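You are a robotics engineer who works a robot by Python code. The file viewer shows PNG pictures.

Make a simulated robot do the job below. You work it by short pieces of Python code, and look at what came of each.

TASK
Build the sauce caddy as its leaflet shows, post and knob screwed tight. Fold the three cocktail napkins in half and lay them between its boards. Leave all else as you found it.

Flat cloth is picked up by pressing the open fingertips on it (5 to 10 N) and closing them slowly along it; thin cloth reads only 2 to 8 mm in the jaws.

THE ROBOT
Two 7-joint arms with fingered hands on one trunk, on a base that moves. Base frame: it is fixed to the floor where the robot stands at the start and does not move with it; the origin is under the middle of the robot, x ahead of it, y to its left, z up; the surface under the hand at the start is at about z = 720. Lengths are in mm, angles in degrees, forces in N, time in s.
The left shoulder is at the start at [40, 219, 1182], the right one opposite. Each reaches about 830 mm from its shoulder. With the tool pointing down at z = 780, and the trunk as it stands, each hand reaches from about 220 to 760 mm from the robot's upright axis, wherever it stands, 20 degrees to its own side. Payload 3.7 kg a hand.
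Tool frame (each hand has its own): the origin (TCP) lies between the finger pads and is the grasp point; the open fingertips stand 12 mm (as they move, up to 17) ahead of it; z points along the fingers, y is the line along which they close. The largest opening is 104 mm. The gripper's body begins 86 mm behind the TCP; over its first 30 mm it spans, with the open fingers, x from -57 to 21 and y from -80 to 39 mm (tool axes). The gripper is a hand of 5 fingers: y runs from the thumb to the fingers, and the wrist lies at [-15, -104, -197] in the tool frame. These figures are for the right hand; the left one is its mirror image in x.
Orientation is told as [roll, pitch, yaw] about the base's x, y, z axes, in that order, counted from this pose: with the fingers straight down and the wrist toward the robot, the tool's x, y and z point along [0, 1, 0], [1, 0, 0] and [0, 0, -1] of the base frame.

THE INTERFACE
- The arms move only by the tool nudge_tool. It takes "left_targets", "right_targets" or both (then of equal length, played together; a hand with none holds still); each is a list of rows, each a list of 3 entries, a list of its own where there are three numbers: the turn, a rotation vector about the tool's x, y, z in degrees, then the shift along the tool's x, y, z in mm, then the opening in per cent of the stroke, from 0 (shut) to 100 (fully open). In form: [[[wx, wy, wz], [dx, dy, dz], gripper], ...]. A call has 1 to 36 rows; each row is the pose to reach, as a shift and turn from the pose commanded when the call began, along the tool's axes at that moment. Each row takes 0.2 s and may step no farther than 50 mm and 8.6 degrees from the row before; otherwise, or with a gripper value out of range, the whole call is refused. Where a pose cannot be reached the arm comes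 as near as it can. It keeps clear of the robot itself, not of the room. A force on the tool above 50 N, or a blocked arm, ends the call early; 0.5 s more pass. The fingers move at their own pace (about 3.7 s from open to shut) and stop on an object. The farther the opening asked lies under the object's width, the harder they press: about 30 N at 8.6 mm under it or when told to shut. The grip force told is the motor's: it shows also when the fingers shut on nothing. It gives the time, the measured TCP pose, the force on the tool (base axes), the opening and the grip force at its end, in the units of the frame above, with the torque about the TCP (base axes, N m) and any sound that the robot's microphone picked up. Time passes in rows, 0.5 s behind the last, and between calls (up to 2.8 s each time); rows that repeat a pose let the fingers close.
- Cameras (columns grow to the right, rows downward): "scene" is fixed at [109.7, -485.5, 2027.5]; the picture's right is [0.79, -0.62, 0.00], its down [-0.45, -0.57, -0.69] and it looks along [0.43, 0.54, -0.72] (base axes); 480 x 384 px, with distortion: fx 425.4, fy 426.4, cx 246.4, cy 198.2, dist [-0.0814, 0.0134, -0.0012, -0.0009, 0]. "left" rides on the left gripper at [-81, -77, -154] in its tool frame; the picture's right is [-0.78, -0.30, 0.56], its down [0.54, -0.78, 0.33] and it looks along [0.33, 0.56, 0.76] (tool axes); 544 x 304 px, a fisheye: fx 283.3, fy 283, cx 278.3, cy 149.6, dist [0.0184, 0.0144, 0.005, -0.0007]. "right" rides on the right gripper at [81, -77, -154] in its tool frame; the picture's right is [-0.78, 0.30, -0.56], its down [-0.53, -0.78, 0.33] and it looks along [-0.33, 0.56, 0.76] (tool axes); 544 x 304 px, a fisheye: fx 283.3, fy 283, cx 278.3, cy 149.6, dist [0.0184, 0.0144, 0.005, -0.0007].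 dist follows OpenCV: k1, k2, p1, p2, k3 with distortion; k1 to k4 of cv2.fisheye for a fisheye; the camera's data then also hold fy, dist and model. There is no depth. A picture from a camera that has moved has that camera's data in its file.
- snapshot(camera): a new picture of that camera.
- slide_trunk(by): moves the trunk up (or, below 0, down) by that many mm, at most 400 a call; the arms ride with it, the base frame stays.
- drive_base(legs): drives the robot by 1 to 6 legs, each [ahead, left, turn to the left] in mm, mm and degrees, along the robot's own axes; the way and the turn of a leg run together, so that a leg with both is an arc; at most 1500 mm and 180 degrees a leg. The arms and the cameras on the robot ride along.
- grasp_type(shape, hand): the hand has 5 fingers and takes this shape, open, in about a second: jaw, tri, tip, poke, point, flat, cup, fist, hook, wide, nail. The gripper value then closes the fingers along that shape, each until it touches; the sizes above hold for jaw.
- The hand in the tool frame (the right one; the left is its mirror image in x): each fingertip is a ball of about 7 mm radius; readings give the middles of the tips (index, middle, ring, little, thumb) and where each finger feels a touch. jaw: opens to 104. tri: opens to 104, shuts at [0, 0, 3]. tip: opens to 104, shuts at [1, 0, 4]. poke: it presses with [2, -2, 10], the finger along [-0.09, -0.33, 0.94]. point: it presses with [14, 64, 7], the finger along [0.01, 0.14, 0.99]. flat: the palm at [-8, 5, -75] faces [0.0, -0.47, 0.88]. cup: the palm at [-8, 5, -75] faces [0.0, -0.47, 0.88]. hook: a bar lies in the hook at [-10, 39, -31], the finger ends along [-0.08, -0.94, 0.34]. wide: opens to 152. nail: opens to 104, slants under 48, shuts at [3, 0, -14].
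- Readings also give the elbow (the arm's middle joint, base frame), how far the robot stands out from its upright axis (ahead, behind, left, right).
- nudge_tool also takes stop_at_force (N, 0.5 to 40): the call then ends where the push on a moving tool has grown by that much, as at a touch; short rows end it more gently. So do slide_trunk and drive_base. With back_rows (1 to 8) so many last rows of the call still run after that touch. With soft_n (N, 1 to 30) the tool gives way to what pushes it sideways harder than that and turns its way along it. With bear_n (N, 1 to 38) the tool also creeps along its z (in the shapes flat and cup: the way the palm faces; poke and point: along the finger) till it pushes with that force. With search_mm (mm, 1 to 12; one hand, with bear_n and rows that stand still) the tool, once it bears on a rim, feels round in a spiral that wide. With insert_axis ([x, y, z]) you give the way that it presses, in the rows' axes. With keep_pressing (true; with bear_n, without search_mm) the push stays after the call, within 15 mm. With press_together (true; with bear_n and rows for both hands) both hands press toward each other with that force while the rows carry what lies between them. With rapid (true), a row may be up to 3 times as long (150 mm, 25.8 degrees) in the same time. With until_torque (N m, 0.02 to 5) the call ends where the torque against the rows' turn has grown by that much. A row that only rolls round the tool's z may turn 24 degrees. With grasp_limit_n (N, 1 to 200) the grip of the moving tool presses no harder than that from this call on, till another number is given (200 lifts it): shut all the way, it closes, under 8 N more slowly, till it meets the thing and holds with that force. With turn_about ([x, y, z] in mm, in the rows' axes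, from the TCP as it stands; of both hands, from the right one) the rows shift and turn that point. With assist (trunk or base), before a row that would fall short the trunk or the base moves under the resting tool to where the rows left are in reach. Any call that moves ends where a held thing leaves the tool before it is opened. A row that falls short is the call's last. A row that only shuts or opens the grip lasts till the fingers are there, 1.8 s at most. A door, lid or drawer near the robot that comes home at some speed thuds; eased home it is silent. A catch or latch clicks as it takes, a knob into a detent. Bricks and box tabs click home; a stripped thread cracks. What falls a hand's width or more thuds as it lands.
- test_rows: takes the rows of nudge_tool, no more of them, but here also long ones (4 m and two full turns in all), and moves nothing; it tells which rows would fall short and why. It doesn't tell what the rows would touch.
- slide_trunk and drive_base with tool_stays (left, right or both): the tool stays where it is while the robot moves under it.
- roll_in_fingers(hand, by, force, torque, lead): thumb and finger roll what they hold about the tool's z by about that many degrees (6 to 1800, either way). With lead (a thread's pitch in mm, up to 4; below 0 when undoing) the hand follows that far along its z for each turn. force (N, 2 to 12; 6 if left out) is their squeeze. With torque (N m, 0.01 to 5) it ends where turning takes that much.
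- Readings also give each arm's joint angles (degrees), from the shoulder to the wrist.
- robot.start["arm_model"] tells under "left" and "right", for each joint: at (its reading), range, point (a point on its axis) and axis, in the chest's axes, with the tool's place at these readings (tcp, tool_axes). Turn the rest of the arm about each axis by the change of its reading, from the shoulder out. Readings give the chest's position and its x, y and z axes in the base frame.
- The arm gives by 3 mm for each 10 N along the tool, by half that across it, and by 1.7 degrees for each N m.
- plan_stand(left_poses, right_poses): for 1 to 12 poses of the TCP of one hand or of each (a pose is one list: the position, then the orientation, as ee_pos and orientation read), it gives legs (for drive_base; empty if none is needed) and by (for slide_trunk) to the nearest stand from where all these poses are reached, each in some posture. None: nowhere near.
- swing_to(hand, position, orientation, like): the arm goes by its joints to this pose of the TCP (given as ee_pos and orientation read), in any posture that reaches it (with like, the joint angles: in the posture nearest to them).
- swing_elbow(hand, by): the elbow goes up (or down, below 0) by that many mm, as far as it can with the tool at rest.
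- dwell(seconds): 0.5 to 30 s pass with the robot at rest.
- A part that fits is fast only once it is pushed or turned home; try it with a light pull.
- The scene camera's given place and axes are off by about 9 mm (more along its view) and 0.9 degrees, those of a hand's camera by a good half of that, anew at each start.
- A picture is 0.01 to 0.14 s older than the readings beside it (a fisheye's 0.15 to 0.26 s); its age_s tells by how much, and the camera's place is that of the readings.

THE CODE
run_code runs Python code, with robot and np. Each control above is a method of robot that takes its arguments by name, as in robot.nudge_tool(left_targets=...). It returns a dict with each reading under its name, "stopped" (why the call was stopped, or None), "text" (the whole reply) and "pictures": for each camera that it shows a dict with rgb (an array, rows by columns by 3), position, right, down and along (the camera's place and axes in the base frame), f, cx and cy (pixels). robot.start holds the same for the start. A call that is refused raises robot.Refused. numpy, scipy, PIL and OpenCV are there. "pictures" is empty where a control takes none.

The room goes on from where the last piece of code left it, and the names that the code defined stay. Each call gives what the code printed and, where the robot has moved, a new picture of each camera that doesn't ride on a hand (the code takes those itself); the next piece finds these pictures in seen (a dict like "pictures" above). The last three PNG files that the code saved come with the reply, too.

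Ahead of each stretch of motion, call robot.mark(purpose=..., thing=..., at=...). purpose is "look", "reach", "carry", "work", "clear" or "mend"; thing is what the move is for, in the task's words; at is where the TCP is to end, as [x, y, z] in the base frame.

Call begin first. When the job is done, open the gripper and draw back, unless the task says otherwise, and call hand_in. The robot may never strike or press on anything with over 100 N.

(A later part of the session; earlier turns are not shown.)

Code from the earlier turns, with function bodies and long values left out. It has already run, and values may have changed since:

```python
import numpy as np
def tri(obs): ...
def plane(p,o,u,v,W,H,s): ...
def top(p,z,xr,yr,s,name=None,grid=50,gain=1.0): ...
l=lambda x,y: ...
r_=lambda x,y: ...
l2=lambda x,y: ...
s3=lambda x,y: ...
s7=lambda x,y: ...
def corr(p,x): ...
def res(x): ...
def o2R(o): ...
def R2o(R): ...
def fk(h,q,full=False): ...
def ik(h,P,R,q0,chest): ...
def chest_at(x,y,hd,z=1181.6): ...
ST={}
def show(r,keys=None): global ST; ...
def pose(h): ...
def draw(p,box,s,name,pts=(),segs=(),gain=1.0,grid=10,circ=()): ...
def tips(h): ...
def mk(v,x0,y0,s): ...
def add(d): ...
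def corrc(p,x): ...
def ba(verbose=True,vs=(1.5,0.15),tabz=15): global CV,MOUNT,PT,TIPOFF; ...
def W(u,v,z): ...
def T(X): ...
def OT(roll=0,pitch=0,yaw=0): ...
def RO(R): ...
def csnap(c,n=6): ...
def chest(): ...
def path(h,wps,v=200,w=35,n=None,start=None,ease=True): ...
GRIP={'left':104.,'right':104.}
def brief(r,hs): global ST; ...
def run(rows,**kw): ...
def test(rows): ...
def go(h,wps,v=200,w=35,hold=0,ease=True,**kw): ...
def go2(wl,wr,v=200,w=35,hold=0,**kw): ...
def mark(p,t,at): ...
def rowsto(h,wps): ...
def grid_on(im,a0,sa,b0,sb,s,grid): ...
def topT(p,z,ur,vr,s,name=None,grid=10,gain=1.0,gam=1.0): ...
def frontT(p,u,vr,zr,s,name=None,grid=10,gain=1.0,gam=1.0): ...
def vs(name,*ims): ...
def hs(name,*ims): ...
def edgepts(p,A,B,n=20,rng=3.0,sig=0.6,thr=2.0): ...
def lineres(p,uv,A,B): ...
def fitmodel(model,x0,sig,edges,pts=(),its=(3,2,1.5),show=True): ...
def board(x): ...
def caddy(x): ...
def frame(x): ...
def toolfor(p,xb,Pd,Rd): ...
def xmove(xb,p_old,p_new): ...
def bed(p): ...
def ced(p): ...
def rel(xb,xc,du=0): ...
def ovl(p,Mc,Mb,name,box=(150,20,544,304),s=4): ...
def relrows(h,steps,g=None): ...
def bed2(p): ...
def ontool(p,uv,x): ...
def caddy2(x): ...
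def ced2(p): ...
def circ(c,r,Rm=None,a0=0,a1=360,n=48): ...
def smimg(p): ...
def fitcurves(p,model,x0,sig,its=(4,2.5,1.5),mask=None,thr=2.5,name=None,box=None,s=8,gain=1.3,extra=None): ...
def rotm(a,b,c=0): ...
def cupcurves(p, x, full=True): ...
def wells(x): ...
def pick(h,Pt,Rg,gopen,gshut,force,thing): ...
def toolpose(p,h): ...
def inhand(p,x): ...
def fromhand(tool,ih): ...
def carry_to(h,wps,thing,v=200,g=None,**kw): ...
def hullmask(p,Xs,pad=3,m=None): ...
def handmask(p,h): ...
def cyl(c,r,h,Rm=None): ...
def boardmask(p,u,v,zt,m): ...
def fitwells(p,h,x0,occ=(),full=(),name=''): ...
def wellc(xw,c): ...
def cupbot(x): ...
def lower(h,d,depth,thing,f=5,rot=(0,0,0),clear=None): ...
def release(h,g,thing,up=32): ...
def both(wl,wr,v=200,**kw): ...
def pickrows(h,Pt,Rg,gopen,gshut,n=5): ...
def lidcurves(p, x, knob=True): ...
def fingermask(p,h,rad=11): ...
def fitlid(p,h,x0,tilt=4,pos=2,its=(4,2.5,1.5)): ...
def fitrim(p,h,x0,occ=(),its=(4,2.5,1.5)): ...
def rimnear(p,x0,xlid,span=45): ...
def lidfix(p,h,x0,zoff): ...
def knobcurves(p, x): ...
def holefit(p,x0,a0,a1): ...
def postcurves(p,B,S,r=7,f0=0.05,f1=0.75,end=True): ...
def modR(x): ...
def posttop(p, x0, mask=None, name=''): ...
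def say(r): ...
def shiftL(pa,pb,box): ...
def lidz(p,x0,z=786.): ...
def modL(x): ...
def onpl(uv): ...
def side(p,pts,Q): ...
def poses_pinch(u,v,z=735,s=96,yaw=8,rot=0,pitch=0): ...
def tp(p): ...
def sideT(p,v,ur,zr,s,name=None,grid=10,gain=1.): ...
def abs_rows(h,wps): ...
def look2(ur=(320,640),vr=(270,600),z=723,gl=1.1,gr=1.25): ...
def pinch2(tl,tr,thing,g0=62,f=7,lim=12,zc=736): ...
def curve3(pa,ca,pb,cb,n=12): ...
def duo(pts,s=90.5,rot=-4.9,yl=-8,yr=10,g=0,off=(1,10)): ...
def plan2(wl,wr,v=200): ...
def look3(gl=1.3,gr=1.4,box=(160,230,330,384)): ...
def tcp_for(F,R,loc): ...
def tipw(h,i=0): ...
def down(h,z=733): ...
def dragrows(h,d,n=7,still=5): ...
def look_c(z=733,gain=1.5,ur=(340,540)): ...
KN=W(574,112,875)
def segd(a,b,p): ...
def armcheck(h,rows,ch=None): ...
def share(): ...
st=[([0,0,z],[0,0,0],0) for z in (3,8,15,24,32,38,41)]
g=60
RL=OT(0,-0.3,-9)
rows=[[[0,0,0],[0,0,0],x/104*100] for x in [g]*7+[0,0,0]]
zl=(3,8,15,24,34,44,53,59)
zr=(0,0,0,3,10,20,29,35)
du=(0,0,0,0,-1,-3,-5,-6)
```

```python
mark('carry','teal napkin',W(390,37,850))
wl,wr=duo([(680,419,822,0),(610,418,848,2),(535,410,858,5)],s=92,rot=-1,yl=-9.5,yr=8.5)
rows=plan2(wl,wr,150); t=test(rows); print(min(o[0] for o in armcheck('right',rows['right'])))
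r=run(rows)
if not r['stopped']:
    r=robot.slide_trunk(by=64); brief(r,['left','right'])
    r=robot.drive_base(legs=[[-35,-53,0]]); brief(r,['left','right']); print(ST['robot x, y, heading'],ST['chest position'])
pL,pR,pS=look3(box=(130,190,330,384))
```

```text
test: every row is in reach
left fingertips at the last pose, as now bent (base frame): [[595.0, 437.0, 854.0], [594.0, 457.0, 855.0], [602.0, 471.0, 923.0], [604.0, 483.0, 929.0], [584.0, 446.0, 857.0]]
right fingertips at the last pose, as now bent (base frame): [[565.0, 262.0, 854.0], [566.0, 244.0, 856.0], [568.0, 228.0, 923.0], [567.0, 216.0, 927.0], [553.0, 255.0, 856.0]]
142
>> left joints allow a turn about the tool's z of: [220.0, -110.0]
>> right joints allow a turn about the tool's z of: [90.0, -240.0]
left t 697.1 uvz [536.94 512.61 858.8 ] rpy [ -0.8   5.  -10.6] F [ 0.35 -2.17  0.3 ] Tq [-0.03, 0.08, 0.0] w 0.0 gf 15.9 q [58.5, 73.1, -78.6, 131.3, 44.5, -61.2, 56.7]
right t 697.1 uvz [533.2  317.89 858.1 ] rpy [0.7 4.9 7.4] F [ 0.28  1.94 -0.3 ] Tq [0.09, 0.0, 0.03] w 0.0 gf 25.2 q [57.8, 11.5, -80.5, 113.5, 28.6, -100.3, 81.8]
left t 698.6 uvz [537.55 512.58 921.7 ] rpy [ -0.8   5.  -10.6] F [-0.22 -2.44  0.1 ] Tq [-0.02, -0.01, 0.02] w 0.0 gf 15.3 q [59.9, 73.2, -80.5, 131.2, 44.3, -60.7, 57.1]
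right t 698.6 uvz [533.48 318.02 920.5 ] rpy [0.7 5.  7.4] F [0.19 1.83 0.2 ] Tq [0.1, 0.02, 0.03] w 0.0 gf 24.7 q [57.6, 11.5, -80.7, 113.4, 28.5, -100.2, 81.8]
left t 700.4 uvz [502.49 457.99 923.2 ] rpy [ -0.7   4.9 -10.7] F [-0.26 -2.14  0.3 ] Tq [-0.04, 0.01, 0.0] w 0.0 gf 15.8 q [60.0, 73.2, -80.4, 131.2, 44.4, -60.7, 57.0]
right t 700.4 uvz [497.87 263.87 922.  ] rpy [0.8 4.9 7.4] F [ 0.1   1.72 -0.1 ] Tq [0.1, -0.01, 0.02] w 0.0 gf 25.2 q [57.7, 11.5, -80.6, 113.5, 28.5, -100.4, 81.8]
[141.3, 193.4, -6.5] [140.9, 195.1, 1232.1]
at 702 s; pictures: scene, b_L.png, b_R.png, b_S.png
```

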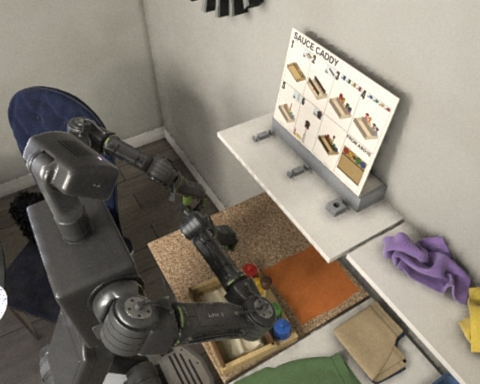

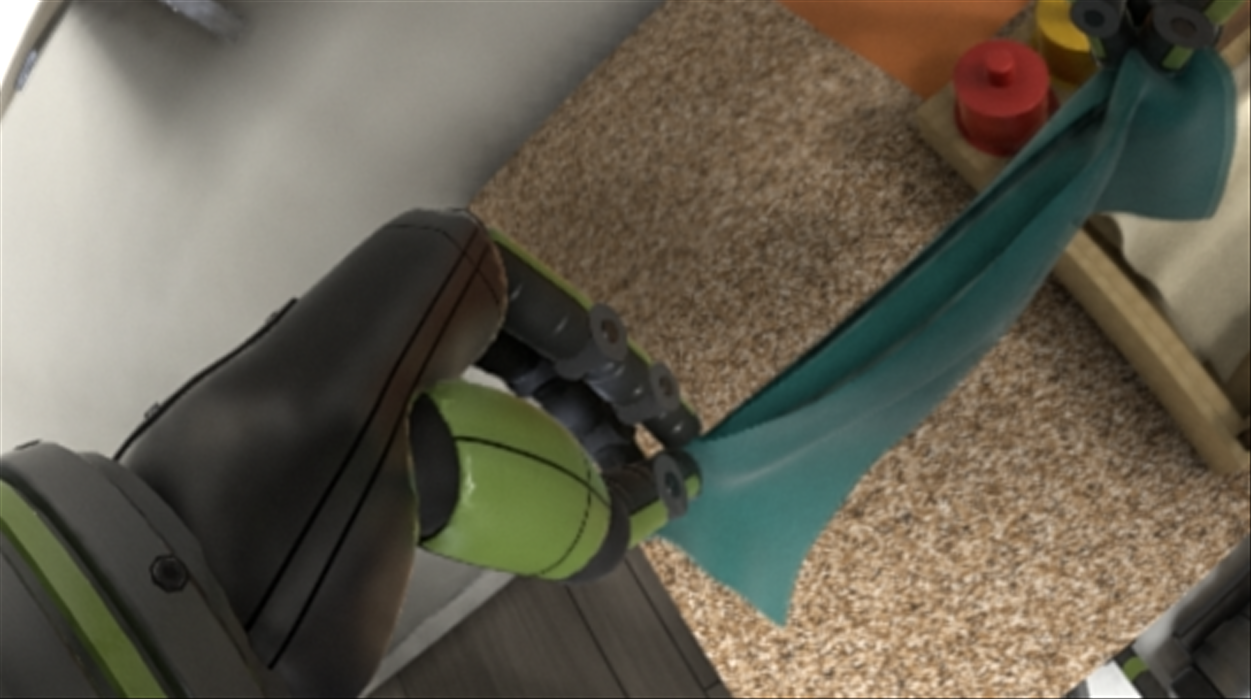

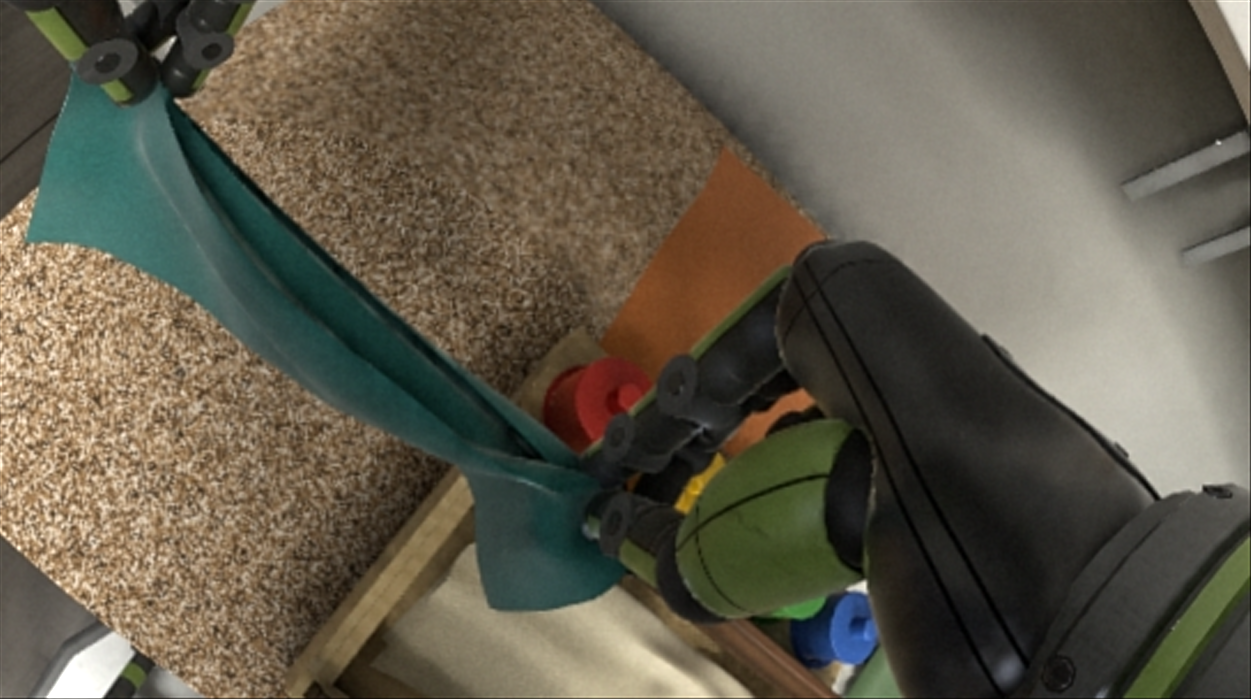

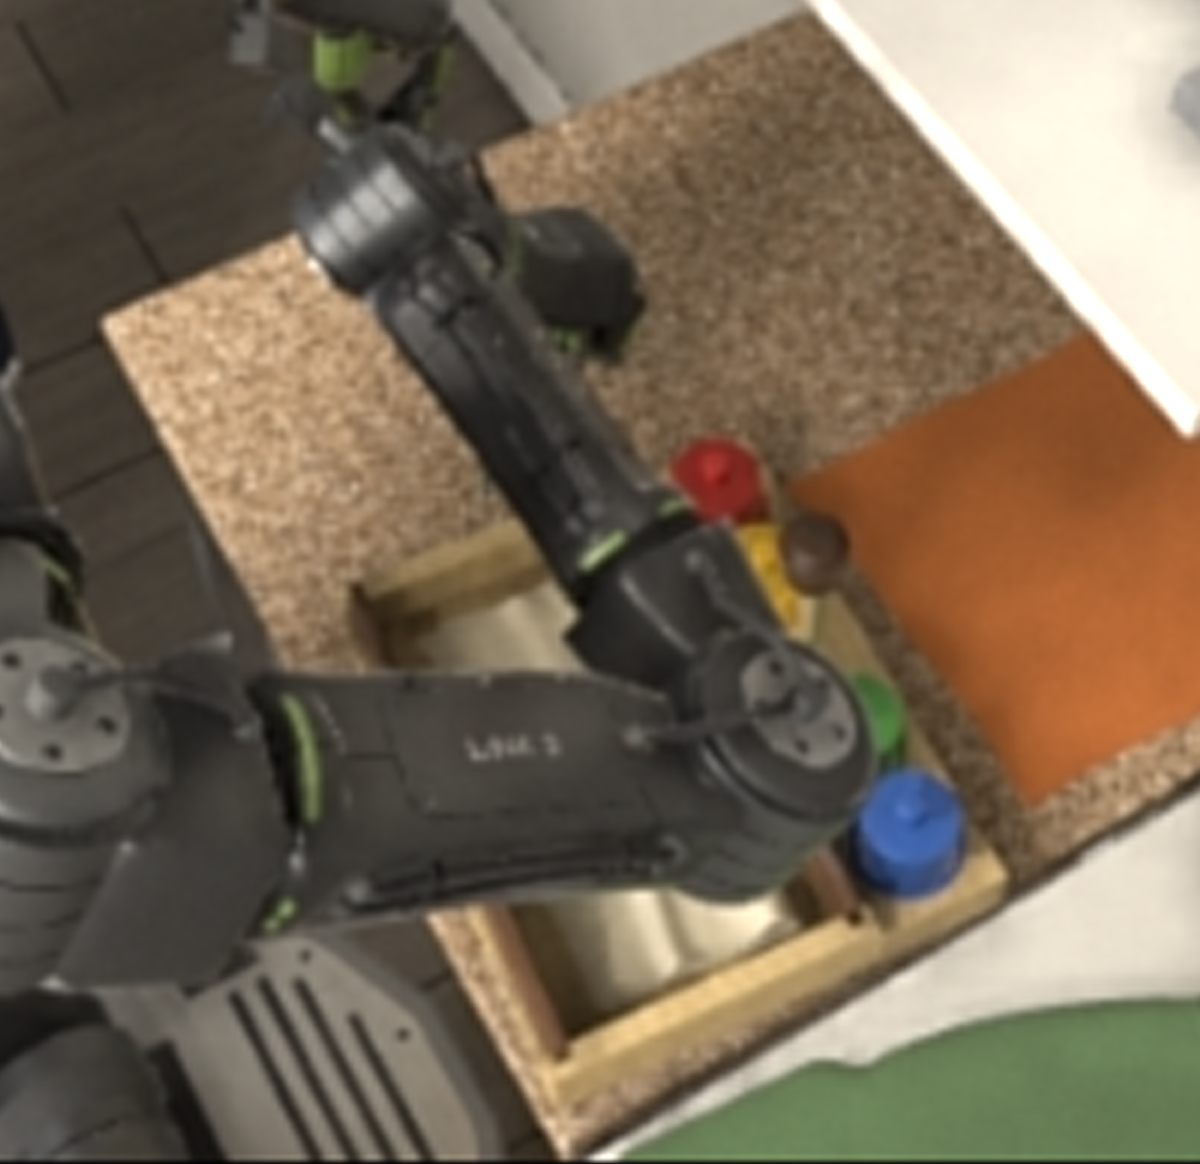

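```python
wl,wr=duo([(470,285,914,8),(452,195,902,13),(422,138,882,18),(402,128,848,18)],s=90,rot=-4.9,yl=-9.5,yr=8.5)
rows=plan2(wl,wr,150); t=test(rows); print(min(o[0] for o in armcheck('right',rows['right'])),min(o[1] for o in armcheck('right',rows['right'])))
if 'every row' in t['text']:
    mark('carry','teal napkin',wr[-1][0]); r=run(rows); r=robot.dwell(seconds=0.5)
    pL,pR,pS=look3()
```

```text
test: every row is in reach
left fingertips at the last pose, as now bent (base frame): [[435.0, 170.0, 842.0], [436.0, 190.0, 844.0], [460.0, 200.0, 909.0], [464.0, 212.0, 914.0], [426.0, 179.0, 848.0]]
right fingertips at the last pose, as now bent (base frame): [[395.0, 2.0, 845.0], [396.0, -16.0, 846.0], [411.0, -35.0, 910.0], [411.0, -48.0, 913.0], [384.0, -5.0, 849.0]]
273 129
>> left joints allow a turn about the tool's z of: [240.0, -90.0]
>> right joints allow a turn about the tool's z of: [90.0, -240.0]
left t 705.0 uvz [411.59 228.32 847.4 ] rpy [ -3.3  17.7 -14.9] F [-0.06 -0.31  0.2 ] Tq [0.0, 0.0, 0.01] w 0.0 gf 15.6 q [53.4, 27.3, -90.2, 124.0, 34.8, -87.9, 81.6]
right t 705.0 uvz [394.98  39.46 847.6 ] rpy [ 2.8 17.9  4. ] F [-0.51  0.04 -0.1 ] Tq [0.04, -0.1, 0.01] w 0.0 gf 24.6 q [39.2, 58.4, -77.7, 137.5, 31.3, -80.0, 76.6]
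at 706 s; pictures: scene, b_L.png, b_R.png, b_S.png
```

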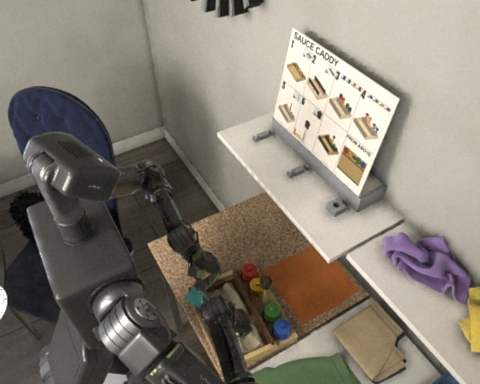

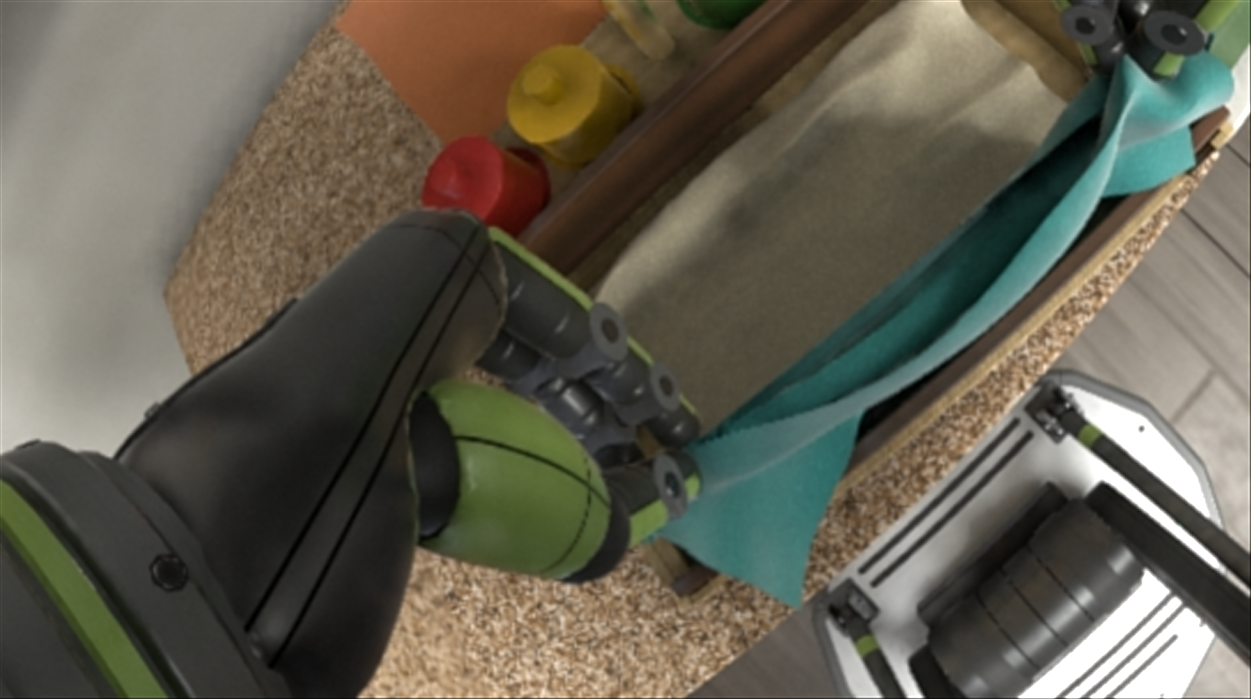

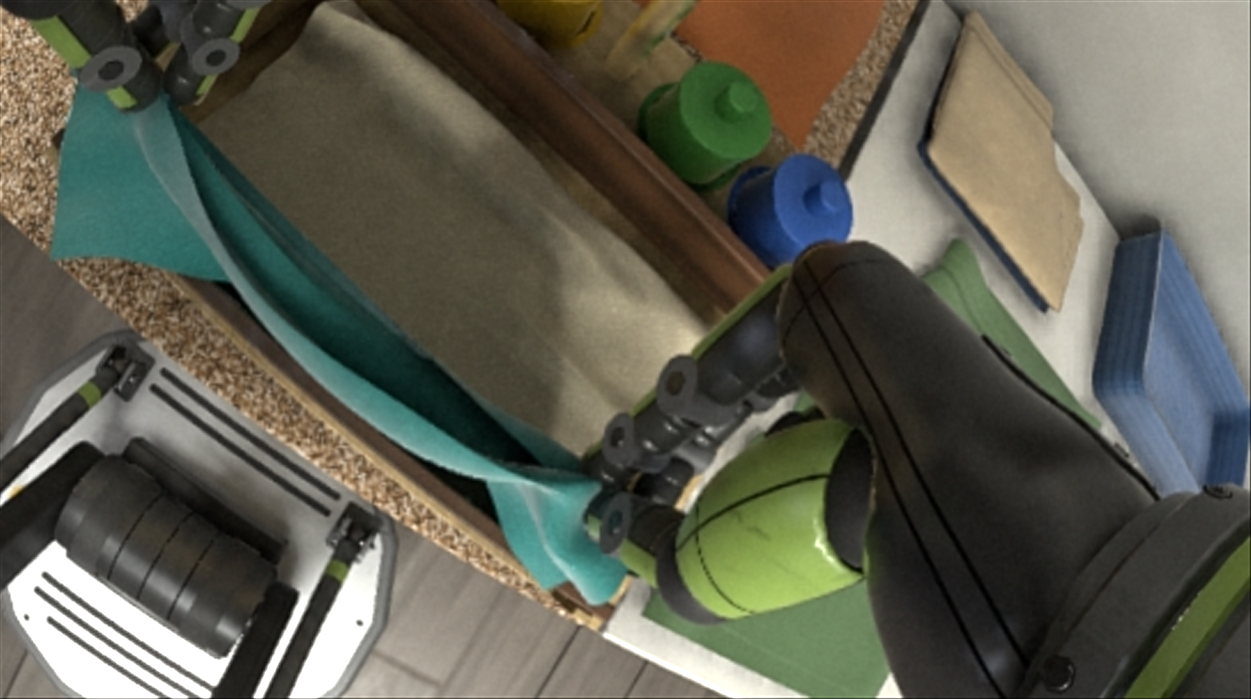

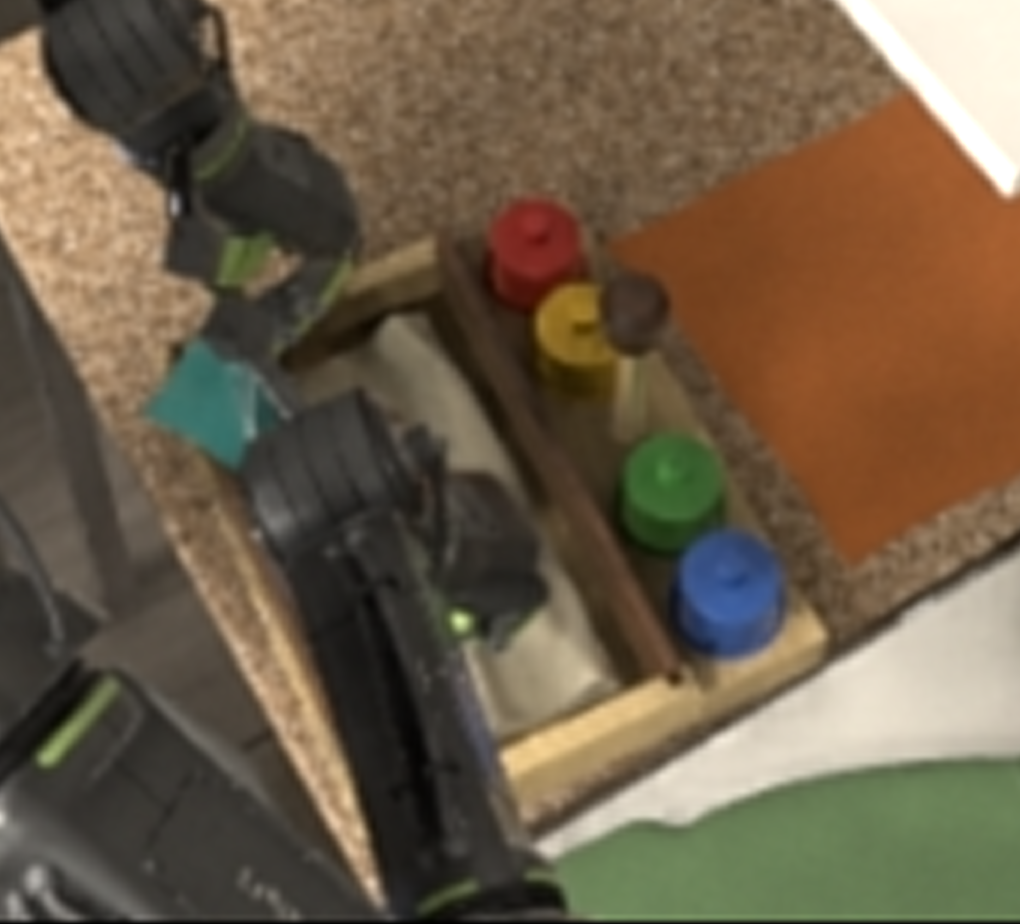

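```python
wl,wr=duo([(416,127,826,12),(446,125,803,3),(470,123,783,-6),(483,122,768,-10)],s=90,rot=-4.9,yl=-9.5,yr=8.5)
rows=plan2(wl,wr,90); t=test(rows)
mark('carry','teal napkin',wr[-1][0]); r=run(rows)
pL,pR=look_c(z=740,gain=1.6)
```

```text
test: every row is in reach
left fingertips at the last pose, as now bent (base frame): [[516.0, 154.0, 764.0], [516.0, 174.0, 765.0], [508.0, 191.0, 832.0], [509.0, 203.0, 838.0], [505.0, 163.0, 764.0]]
right fingertips at the last pose, as now bent (base frame): [[476.0, -15.0, 764.0], [475.0, -33.0, 767.0], [459.0, -45.0, 833.0], [457.0, -57.0, 837.0], [463.0, -21.0, 763.0]]
>> left joints allow a turn about the tool's z of: [90.0, -80.0]
>> right joints allow a turn about the tool's z of: [110.0, -80.0]
left t 707.9 uvz [491.85 221.9  767.5 ] rpy [  1.9  -9.8 -14.6] F [-0.32  0.16 -0.1 ] Tq [-0.04, -0.02, 0.0] w 0.0 gf 16.2 q [45.3, 25.4, -101.6, 108.6, -7.7, -74.8, 90.1]
right t 707.9 uvz [475.3   32.65 767.8 ] rpy [-1.6 -9.7  3.8] F [ 0.22 -0.18  0.  ] Tq [0.05, 0.04, 0.02] w 0.0 gf 24.6 q [26.9, 52.4, -83.5, 120.1, -16.1, -66.0, 88.9]
at 708 s; pictures: scene, b_L.png, b_R.png, b_S.png
```

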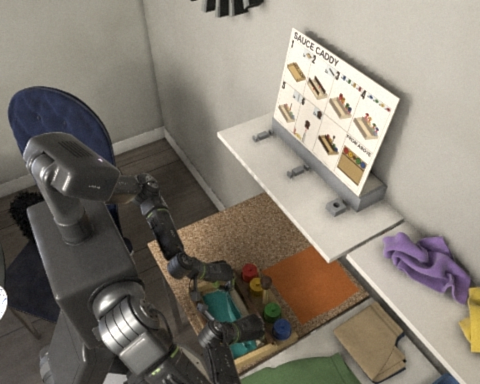

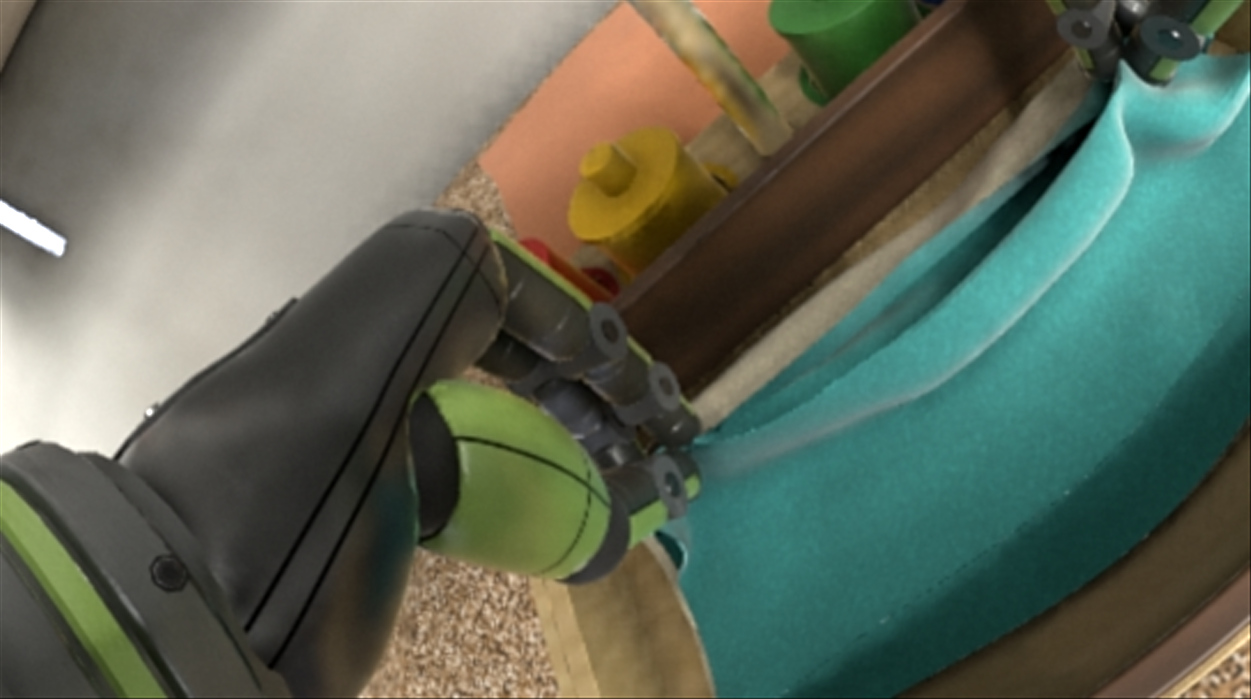

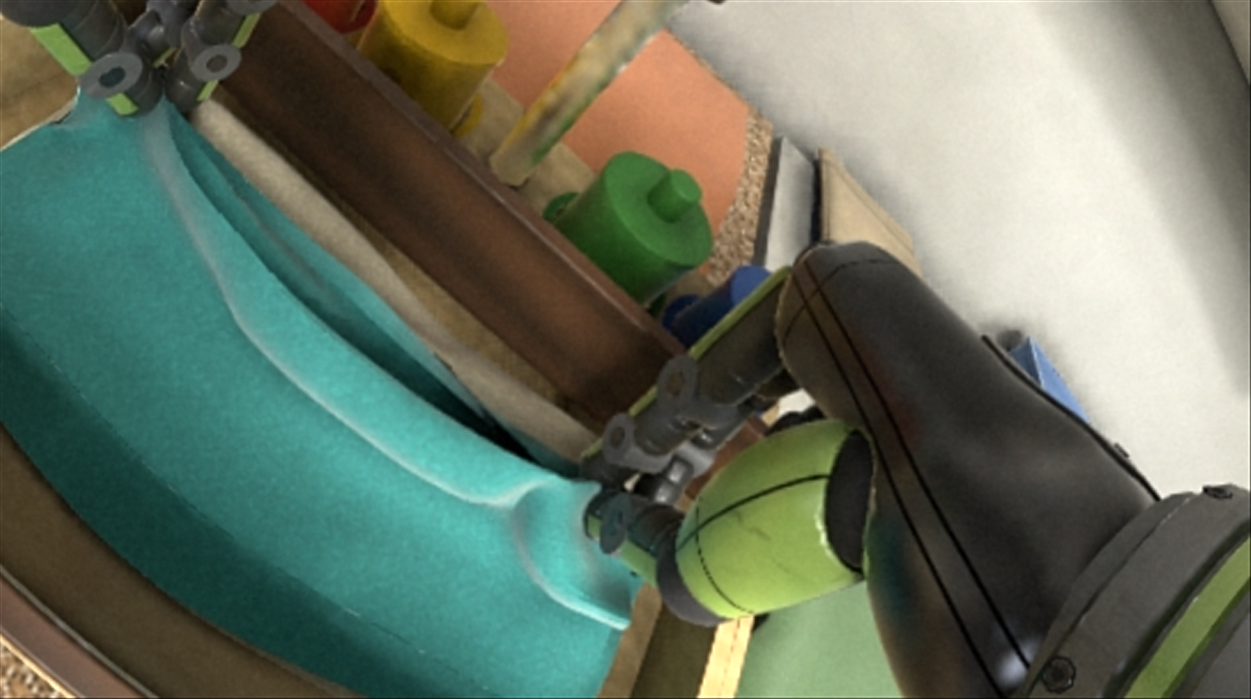

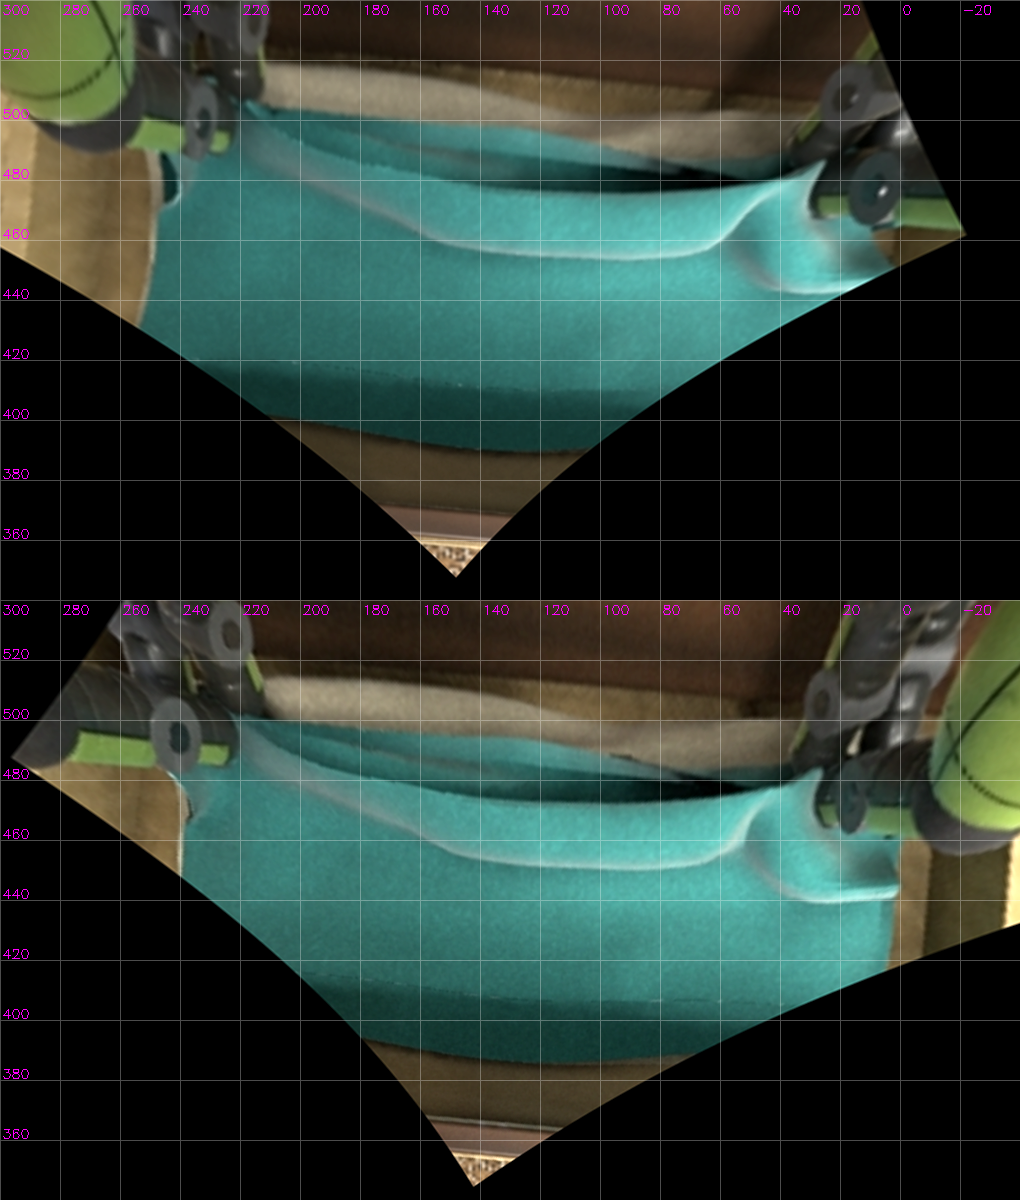

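```python
mark('clear','teal napkin',W(450,45,850))
kw=dict(s=92,rot=-4.9,yl=-9.5,yr=8.5)
wl,wr=duo([(483,122,762,-10,0)],**kw); r1={'left':path('left',wl,40,n=2),'right':path('right',wr,40,n=2)}
r=run(r1)
rows={h:[[[0,0,0],[0,0,0],20/104*100]] for h in ('left','right')}
for h in rows: GRIP[h]=20
wl,wr=duo([(488,122,770,-10,22),(495,122,786,-9,24),(494,124,818,-4,32),(455,128,850,6,44)],**kw)
r2=plan2(wl,wr,110)
rows={h:rows[h]+r2[h] for h in rows}
r=run(rows); r=robot.dwell(seconds=0.5)
pL,pR=look_c(z=742,gain=1.5)
```

```text
>> left joints allow a turn about the tool's z of: [90.0, -90.0]
>> right joints allow a turn about the tool's z of: [110.0, -90.0]
left t 708.6 uvz [491.62 223.89 762.  ] rpy [  1.9  -9.8 -14.6] F [ 0.02 -1.    0.5 ] Tq [0.01, 0.07, 0.01] w 0.0 gf 16.2 q [44.8, 25.5, -101.7, 107.8, -8.4, -73.9, 90.4]
right t 708.6 uvz [474.82  30.68 762.1 ] rpy [ -1.4 -10.3   3.7] F [0.61 0.78 0.4 ] Tq [0.06, 0.11, 0.03] w 0.0 gf 24.4 q [26.0, 52.4, -83.5, 119.0, -17.9, -64.8, 90.0]
>> left joints allow a turn about the tool's z of: [240.0, -90.0]
>> right joints allow a turn about the tool's z of: [90.0, -250.0]
left t 711.4 uvz [463.77 229.73 849.9 ] rpy [ -1.3   6.  -14.3] F [-0.11  0.09  0.5 ] Tq [-0.01, 0.02, 0.0] w 43.2 gf 0.0 q [54.5, 28.4, -92.0, 122.2, 23.0, -84.3, 81.4]
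right t 711.4 uvz [447.96  35.72 850.4 ] rpy [1.  5.9 3.6] F [ 0.13 -0.29 -0.1 ] Tq [0.06, 0.01, 0.02] w 43.5 gf 0.0 q [39.7, 57.7, -78.7, 135.0, 18.8, -76.8, 77.7]
at 712 s; pictures: scene, b_L.png, b_R.png, b_S.png
```

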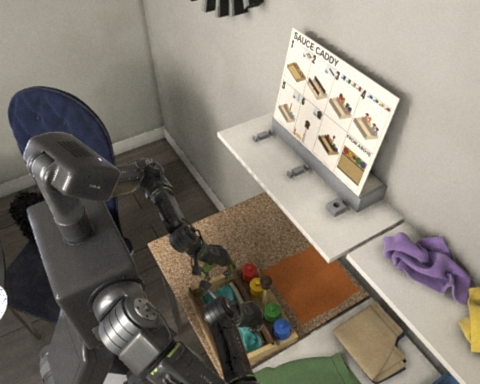

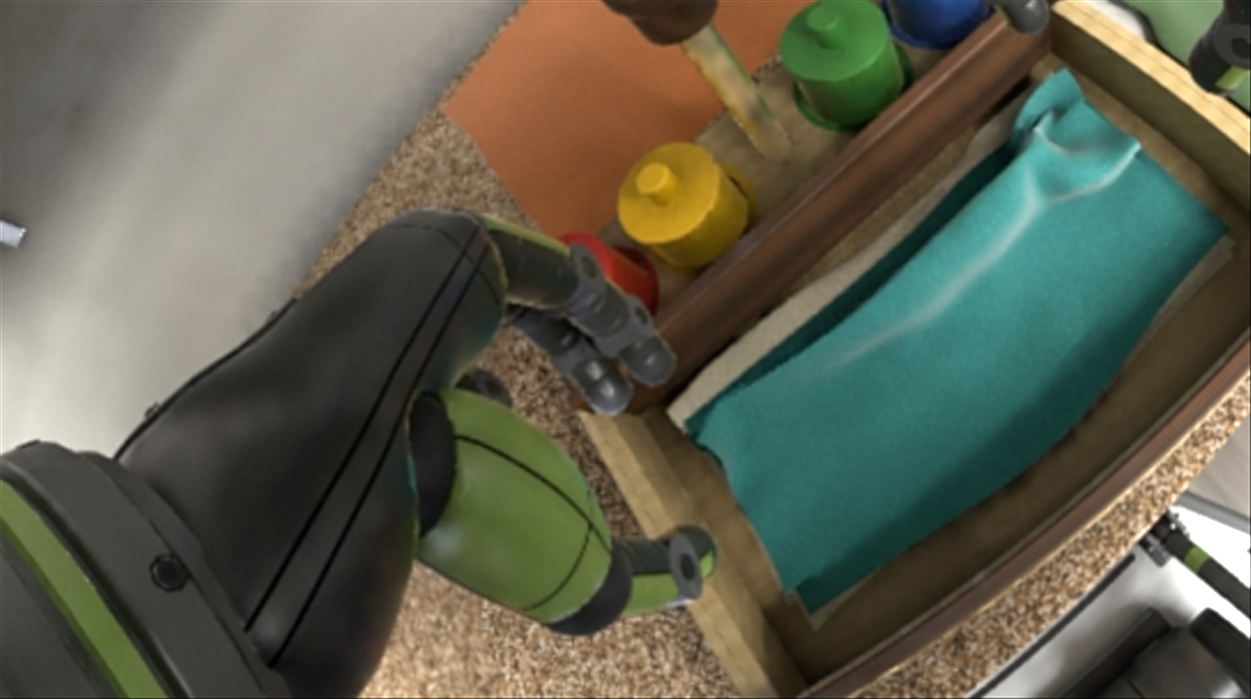

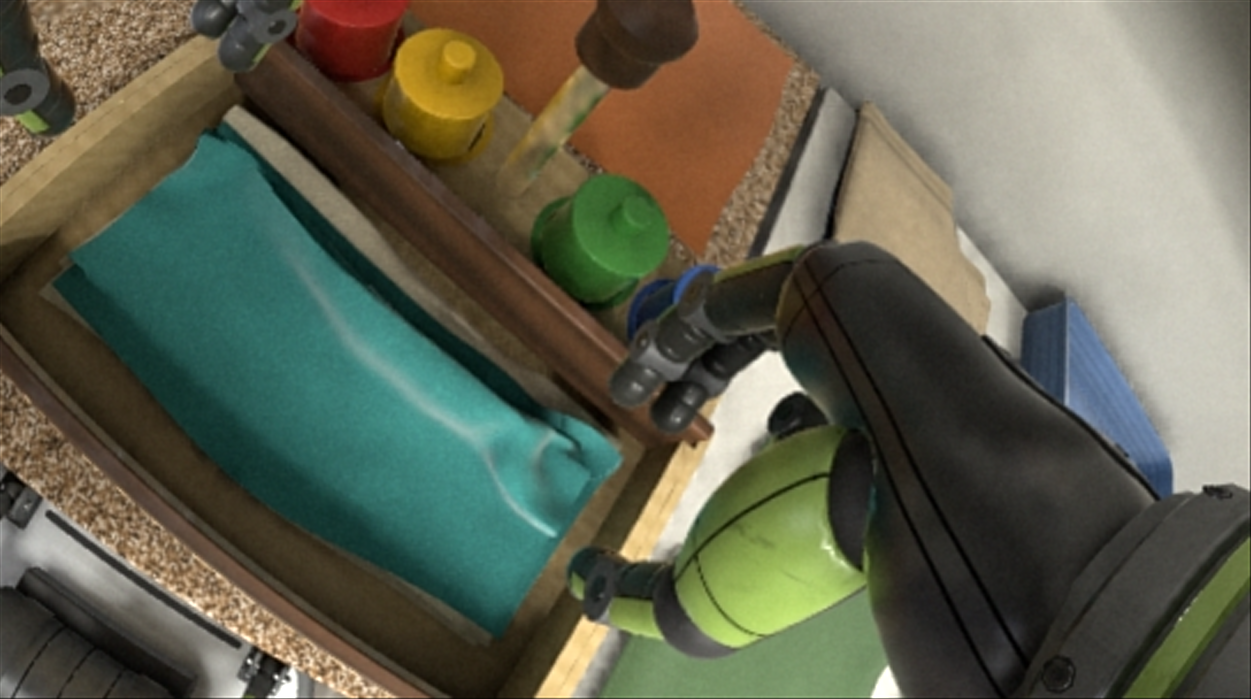

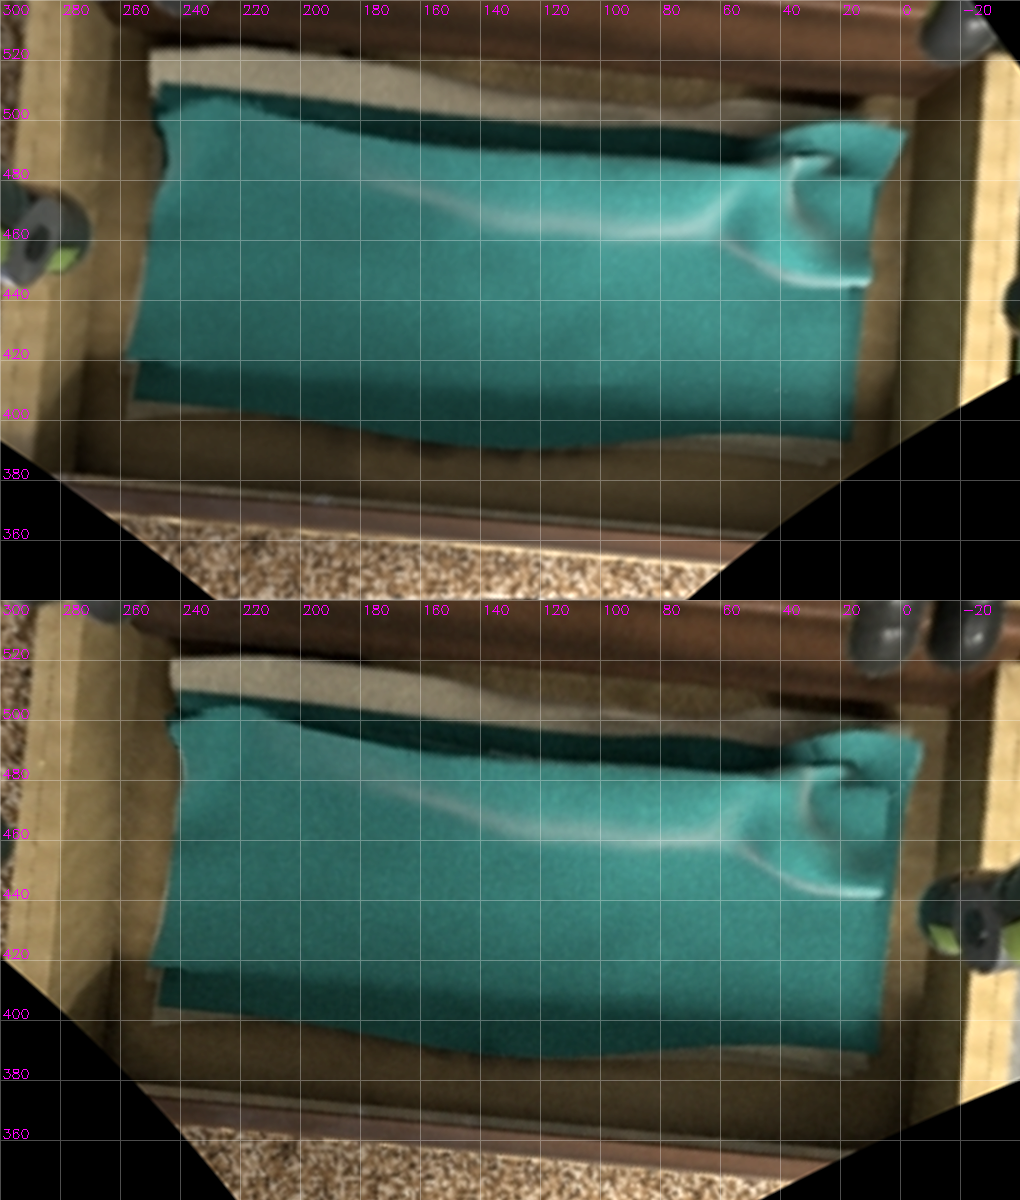

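```python
cp,cR=chest()
for dz in (-55,-75):
    ps=poses_pinch(766,124,z=729,s=97,yaw=9,rot=0,pitch=0)
    for h in ('left','right'):
        q,e,pts=ik(h,ps[h][0],ps[h][1],np.array(ST[h+'_joint angles'],float),(cp+[0,0,dz],cR))
        print(dz,h,'err',round(e,1),'q',q.round(0),'elbow',T(pts[3]).round(0),'wrist',T(pts[5]).round(0),'knob dist',round(segd(pts[3],pts[5],KN)))
kw=dict(s=92,rot=0,yl=-9,yr=9,g=46)
wl,wr=duo([(560,120,846,2),(670,120,842,-2),(765,120,832,-3)],**kw)
rows=plan2(wl,wr,200); t=test(rows)
for h in rows:
    oc=armcheck(h,rows[h]); print(h,min(o[0] for o in oc),min(o[1] for o in oc),oc[-1])
# way back
for h in ('left','right'):
    q=np.array(ST[h+'_joint angles'],float)
    for p in [(700,121,830,-8),(650,121,900,-20),(635,121,1000,-25),(590,121,1012,-12),(545,122,1005,0),(490,124,960,10),(440,126,900,16)]:
        a,b=duo([p],**kw); P,R,_=(a if h=='left' else b)[0]
        q,e,pts=ik(h,P,R,q,(cp,cR)); print(h,p,round(e,1),q.round(0),T(pts[3]).round(0),T(pts[5]).round(0))
```

```text
-55 left err 0.0 q [ 62.  -1. -83.  35.  41. -40.  44.] elbow [ 436.  404. 1029.] wrist [665. 252. 926.] knob dist 175
-55 right err 0.0 q [ 57.  24. -73.  52.  46. -39.  30.] elbow [ 411. -119. 1019.] wrist [665.  -4. 926.] knob dist 155
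-75 left err 0.0 q [ 63.   2. -83.  41.  41. -44.  46.] elbow [ 441.  419. 1016.] wrist [665. 252. 926.] knob dist 175
-75 right err 0.0 q [ 58.  25. -73.  56.  46. -42.  31.] elbow [ 411. -128. 1005.] wrist [665.  -4. 926.] knob dist 156
test: every row is in reach
left fingertips at the last pose, as now bent (base frame): [[812.0, 115.0, 831.0], [817.0, 133.0, 831.0], [783.0, 158.0, 888.0], [785.0, 170.0, 895.0], [758.0, 140.0, 828.0]]
right fingertips at the last pose, as now bent (base frame): [[791.0, -50.0, 828.0], [792.0, -68.0, 828.0], [754.0, -85.0, 886.0], [753.0, -97.0, 892.0], [733.0, -61.0, 826.0]]
left 212 113 (220, 193, [445.0, 443.0, 1101.0], [655.0, 253.0, 1024.0], 51, np.float64(0.0))
right 196 88 (204, 176, [409.0, -149.0, 1094.0], [654.0, -3.0, 1024.0], 64, np.float64(0.0))
left (700, 121, 830, -8) 0.0 [ 61.  16. -89.  77.  21. -57.  72.] [ 429.  498. 1085.] [ 574.  254. 1011.]
left (650, 121, 900, -20) 0.0 [ 60.  23. -89. 102.   4. -73.  81.] [ 416.  536. 1086.] [ 489.  254. 1051.]
left (635, 121, 1000, -25) 0.0 [ 68.  25. -85. 115.   9. -84.  78.] [ 430.  546. 1122.] [ 461.  254. 1136.]
left (590, 121, 1012, -12) 0.0 [ 70.  25. -79. 119.  26. -92.  75.] [ 436.  543. 1135.] [ 451.  254. 1184.]
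left (545, 122, 1005, 0) 0.0 [ 69.  24. -75. 121.  39. -98.  76.] [ 436.  540. 1133.] [ 445.  255. 1202.]
left (490, 124, 960, 10) 0.0 [ 64.  25. -76. 124.  44. -99.  79.] [ 424.  543. 1106.] [ 426.  257. 1172.]
left (440, 126, 900, 16) 0.0 [ 56.  26. -82. 125.  40. -96.  83.] [ 402.  549. 1072.] [ 398.  259. 1117.]
right (700, 121, 830, -8) 0.0 [ 54.  40. -78.  87.  25. -47.  57.] [ 368. -199. 1085.] [ 573.   -2. 1011.]
right (650, 121, 900, -20) 0.0 [ 48.  50. -73. 112.   6. -56.  69.] [ 324. -242. 1091.] [ 488.   -2. 1051.]
right (635, 121, 1000, -25) 0.0 [ 55.  55. -69. 125.  12. -65.  67.] [ 322. -261. 1125.] [ 460.   -2. 1136.]
right (590, 121, 1012, -12) 0.0 [ 61.  57. -67. 130.  33. -75.  62.] [ 327. -266. 1147.] [ 450.   -2. 1184.]
right (545, 122, 1005, 0) 0.0 [ 63.  57. -66. 132.  47. -82.  61.] [ 329. -267. 1155.] [ 444.   -1. 1202.]
right (490, 124, 960, 10) 0.0 [ 58.  58. -69. 134.  51. -83.  64.] [ 318. -271. 1143.] [ 425.    1. 1172.]
right (440, 126, 900, 16) 0.0 [ 50.  59. -74. 136.  44. -80.  67.] [ 299. -274. 1123.] [ 398.    3. 1117.]
at 712 s; pictures: scene
```

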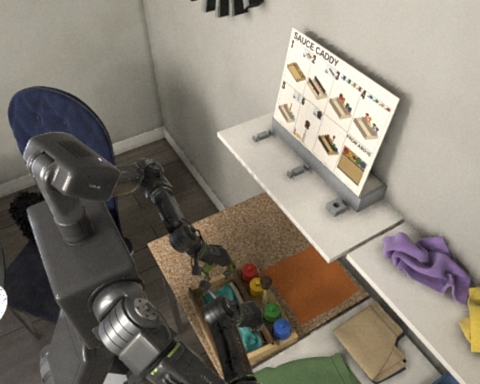

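```python
mark('reach','orange napkin',W(765,28,772))
r=run(rows)
r=robot.slide_trunk(by=-60); brief(r,['left','right'])
pL,pR=look2((610,930),(-40,290),gl=1.2,gr=1.3)
```

```text
>> left joints allow a turn about the tool's z of: [20.0, -50.0]
>> right joints allow a turn about the tool's z of: [80.0, -20.0]
left t 714.5 uvz [767.01 221.63 833.3 ] rpy [ 0.6 -2.9 -9.3] F [-0.3  -0.03  0.2 ] Tq [-0.02, -0.01, 0.01] w 45.1 gf 0.0 q [65.1, 6.6, -84.6, 52.2, 36.4, -48.0, 52.9]
right t 714.5 uvz [764.34  28.04 830.7 ] rpy [-0.4 -2.8  9.3] F [ 0.43 -0.25  0.1 ] Tq [0.05, 0.07, 0.03] w 45.1 gf 0.1 q [60.3, 30.1, -76.8, 65.3, 43.1, -43.2, 38.4]
left t 715.8 uvz [765.79 221.69 774.4 ] rpy [ 0.6 -3.  -9.3] F [-0.43  0.25  0.7 ] Tq [-0.04, -0.01, -0.01] w 45.1 gf 0.0 q [65.8, 6.9, -86.0, 52.7, 37.2, -47.9, 53.9]
right t 715.8 uvz [765.26  27.94 771.5 ] rpy [-0.4 -2.8  9.2] F [ 0.23 -0.28  0.  ] Tq [0.05, 0.04, 0.03] w 45.1 gf 0.1 q [60.6, 30.0, -76.9, 65.0, 43.4, -43.1, 38.2]
at 716 s; pictures: scene, b_L.png, b_R.png, b_S.png
```

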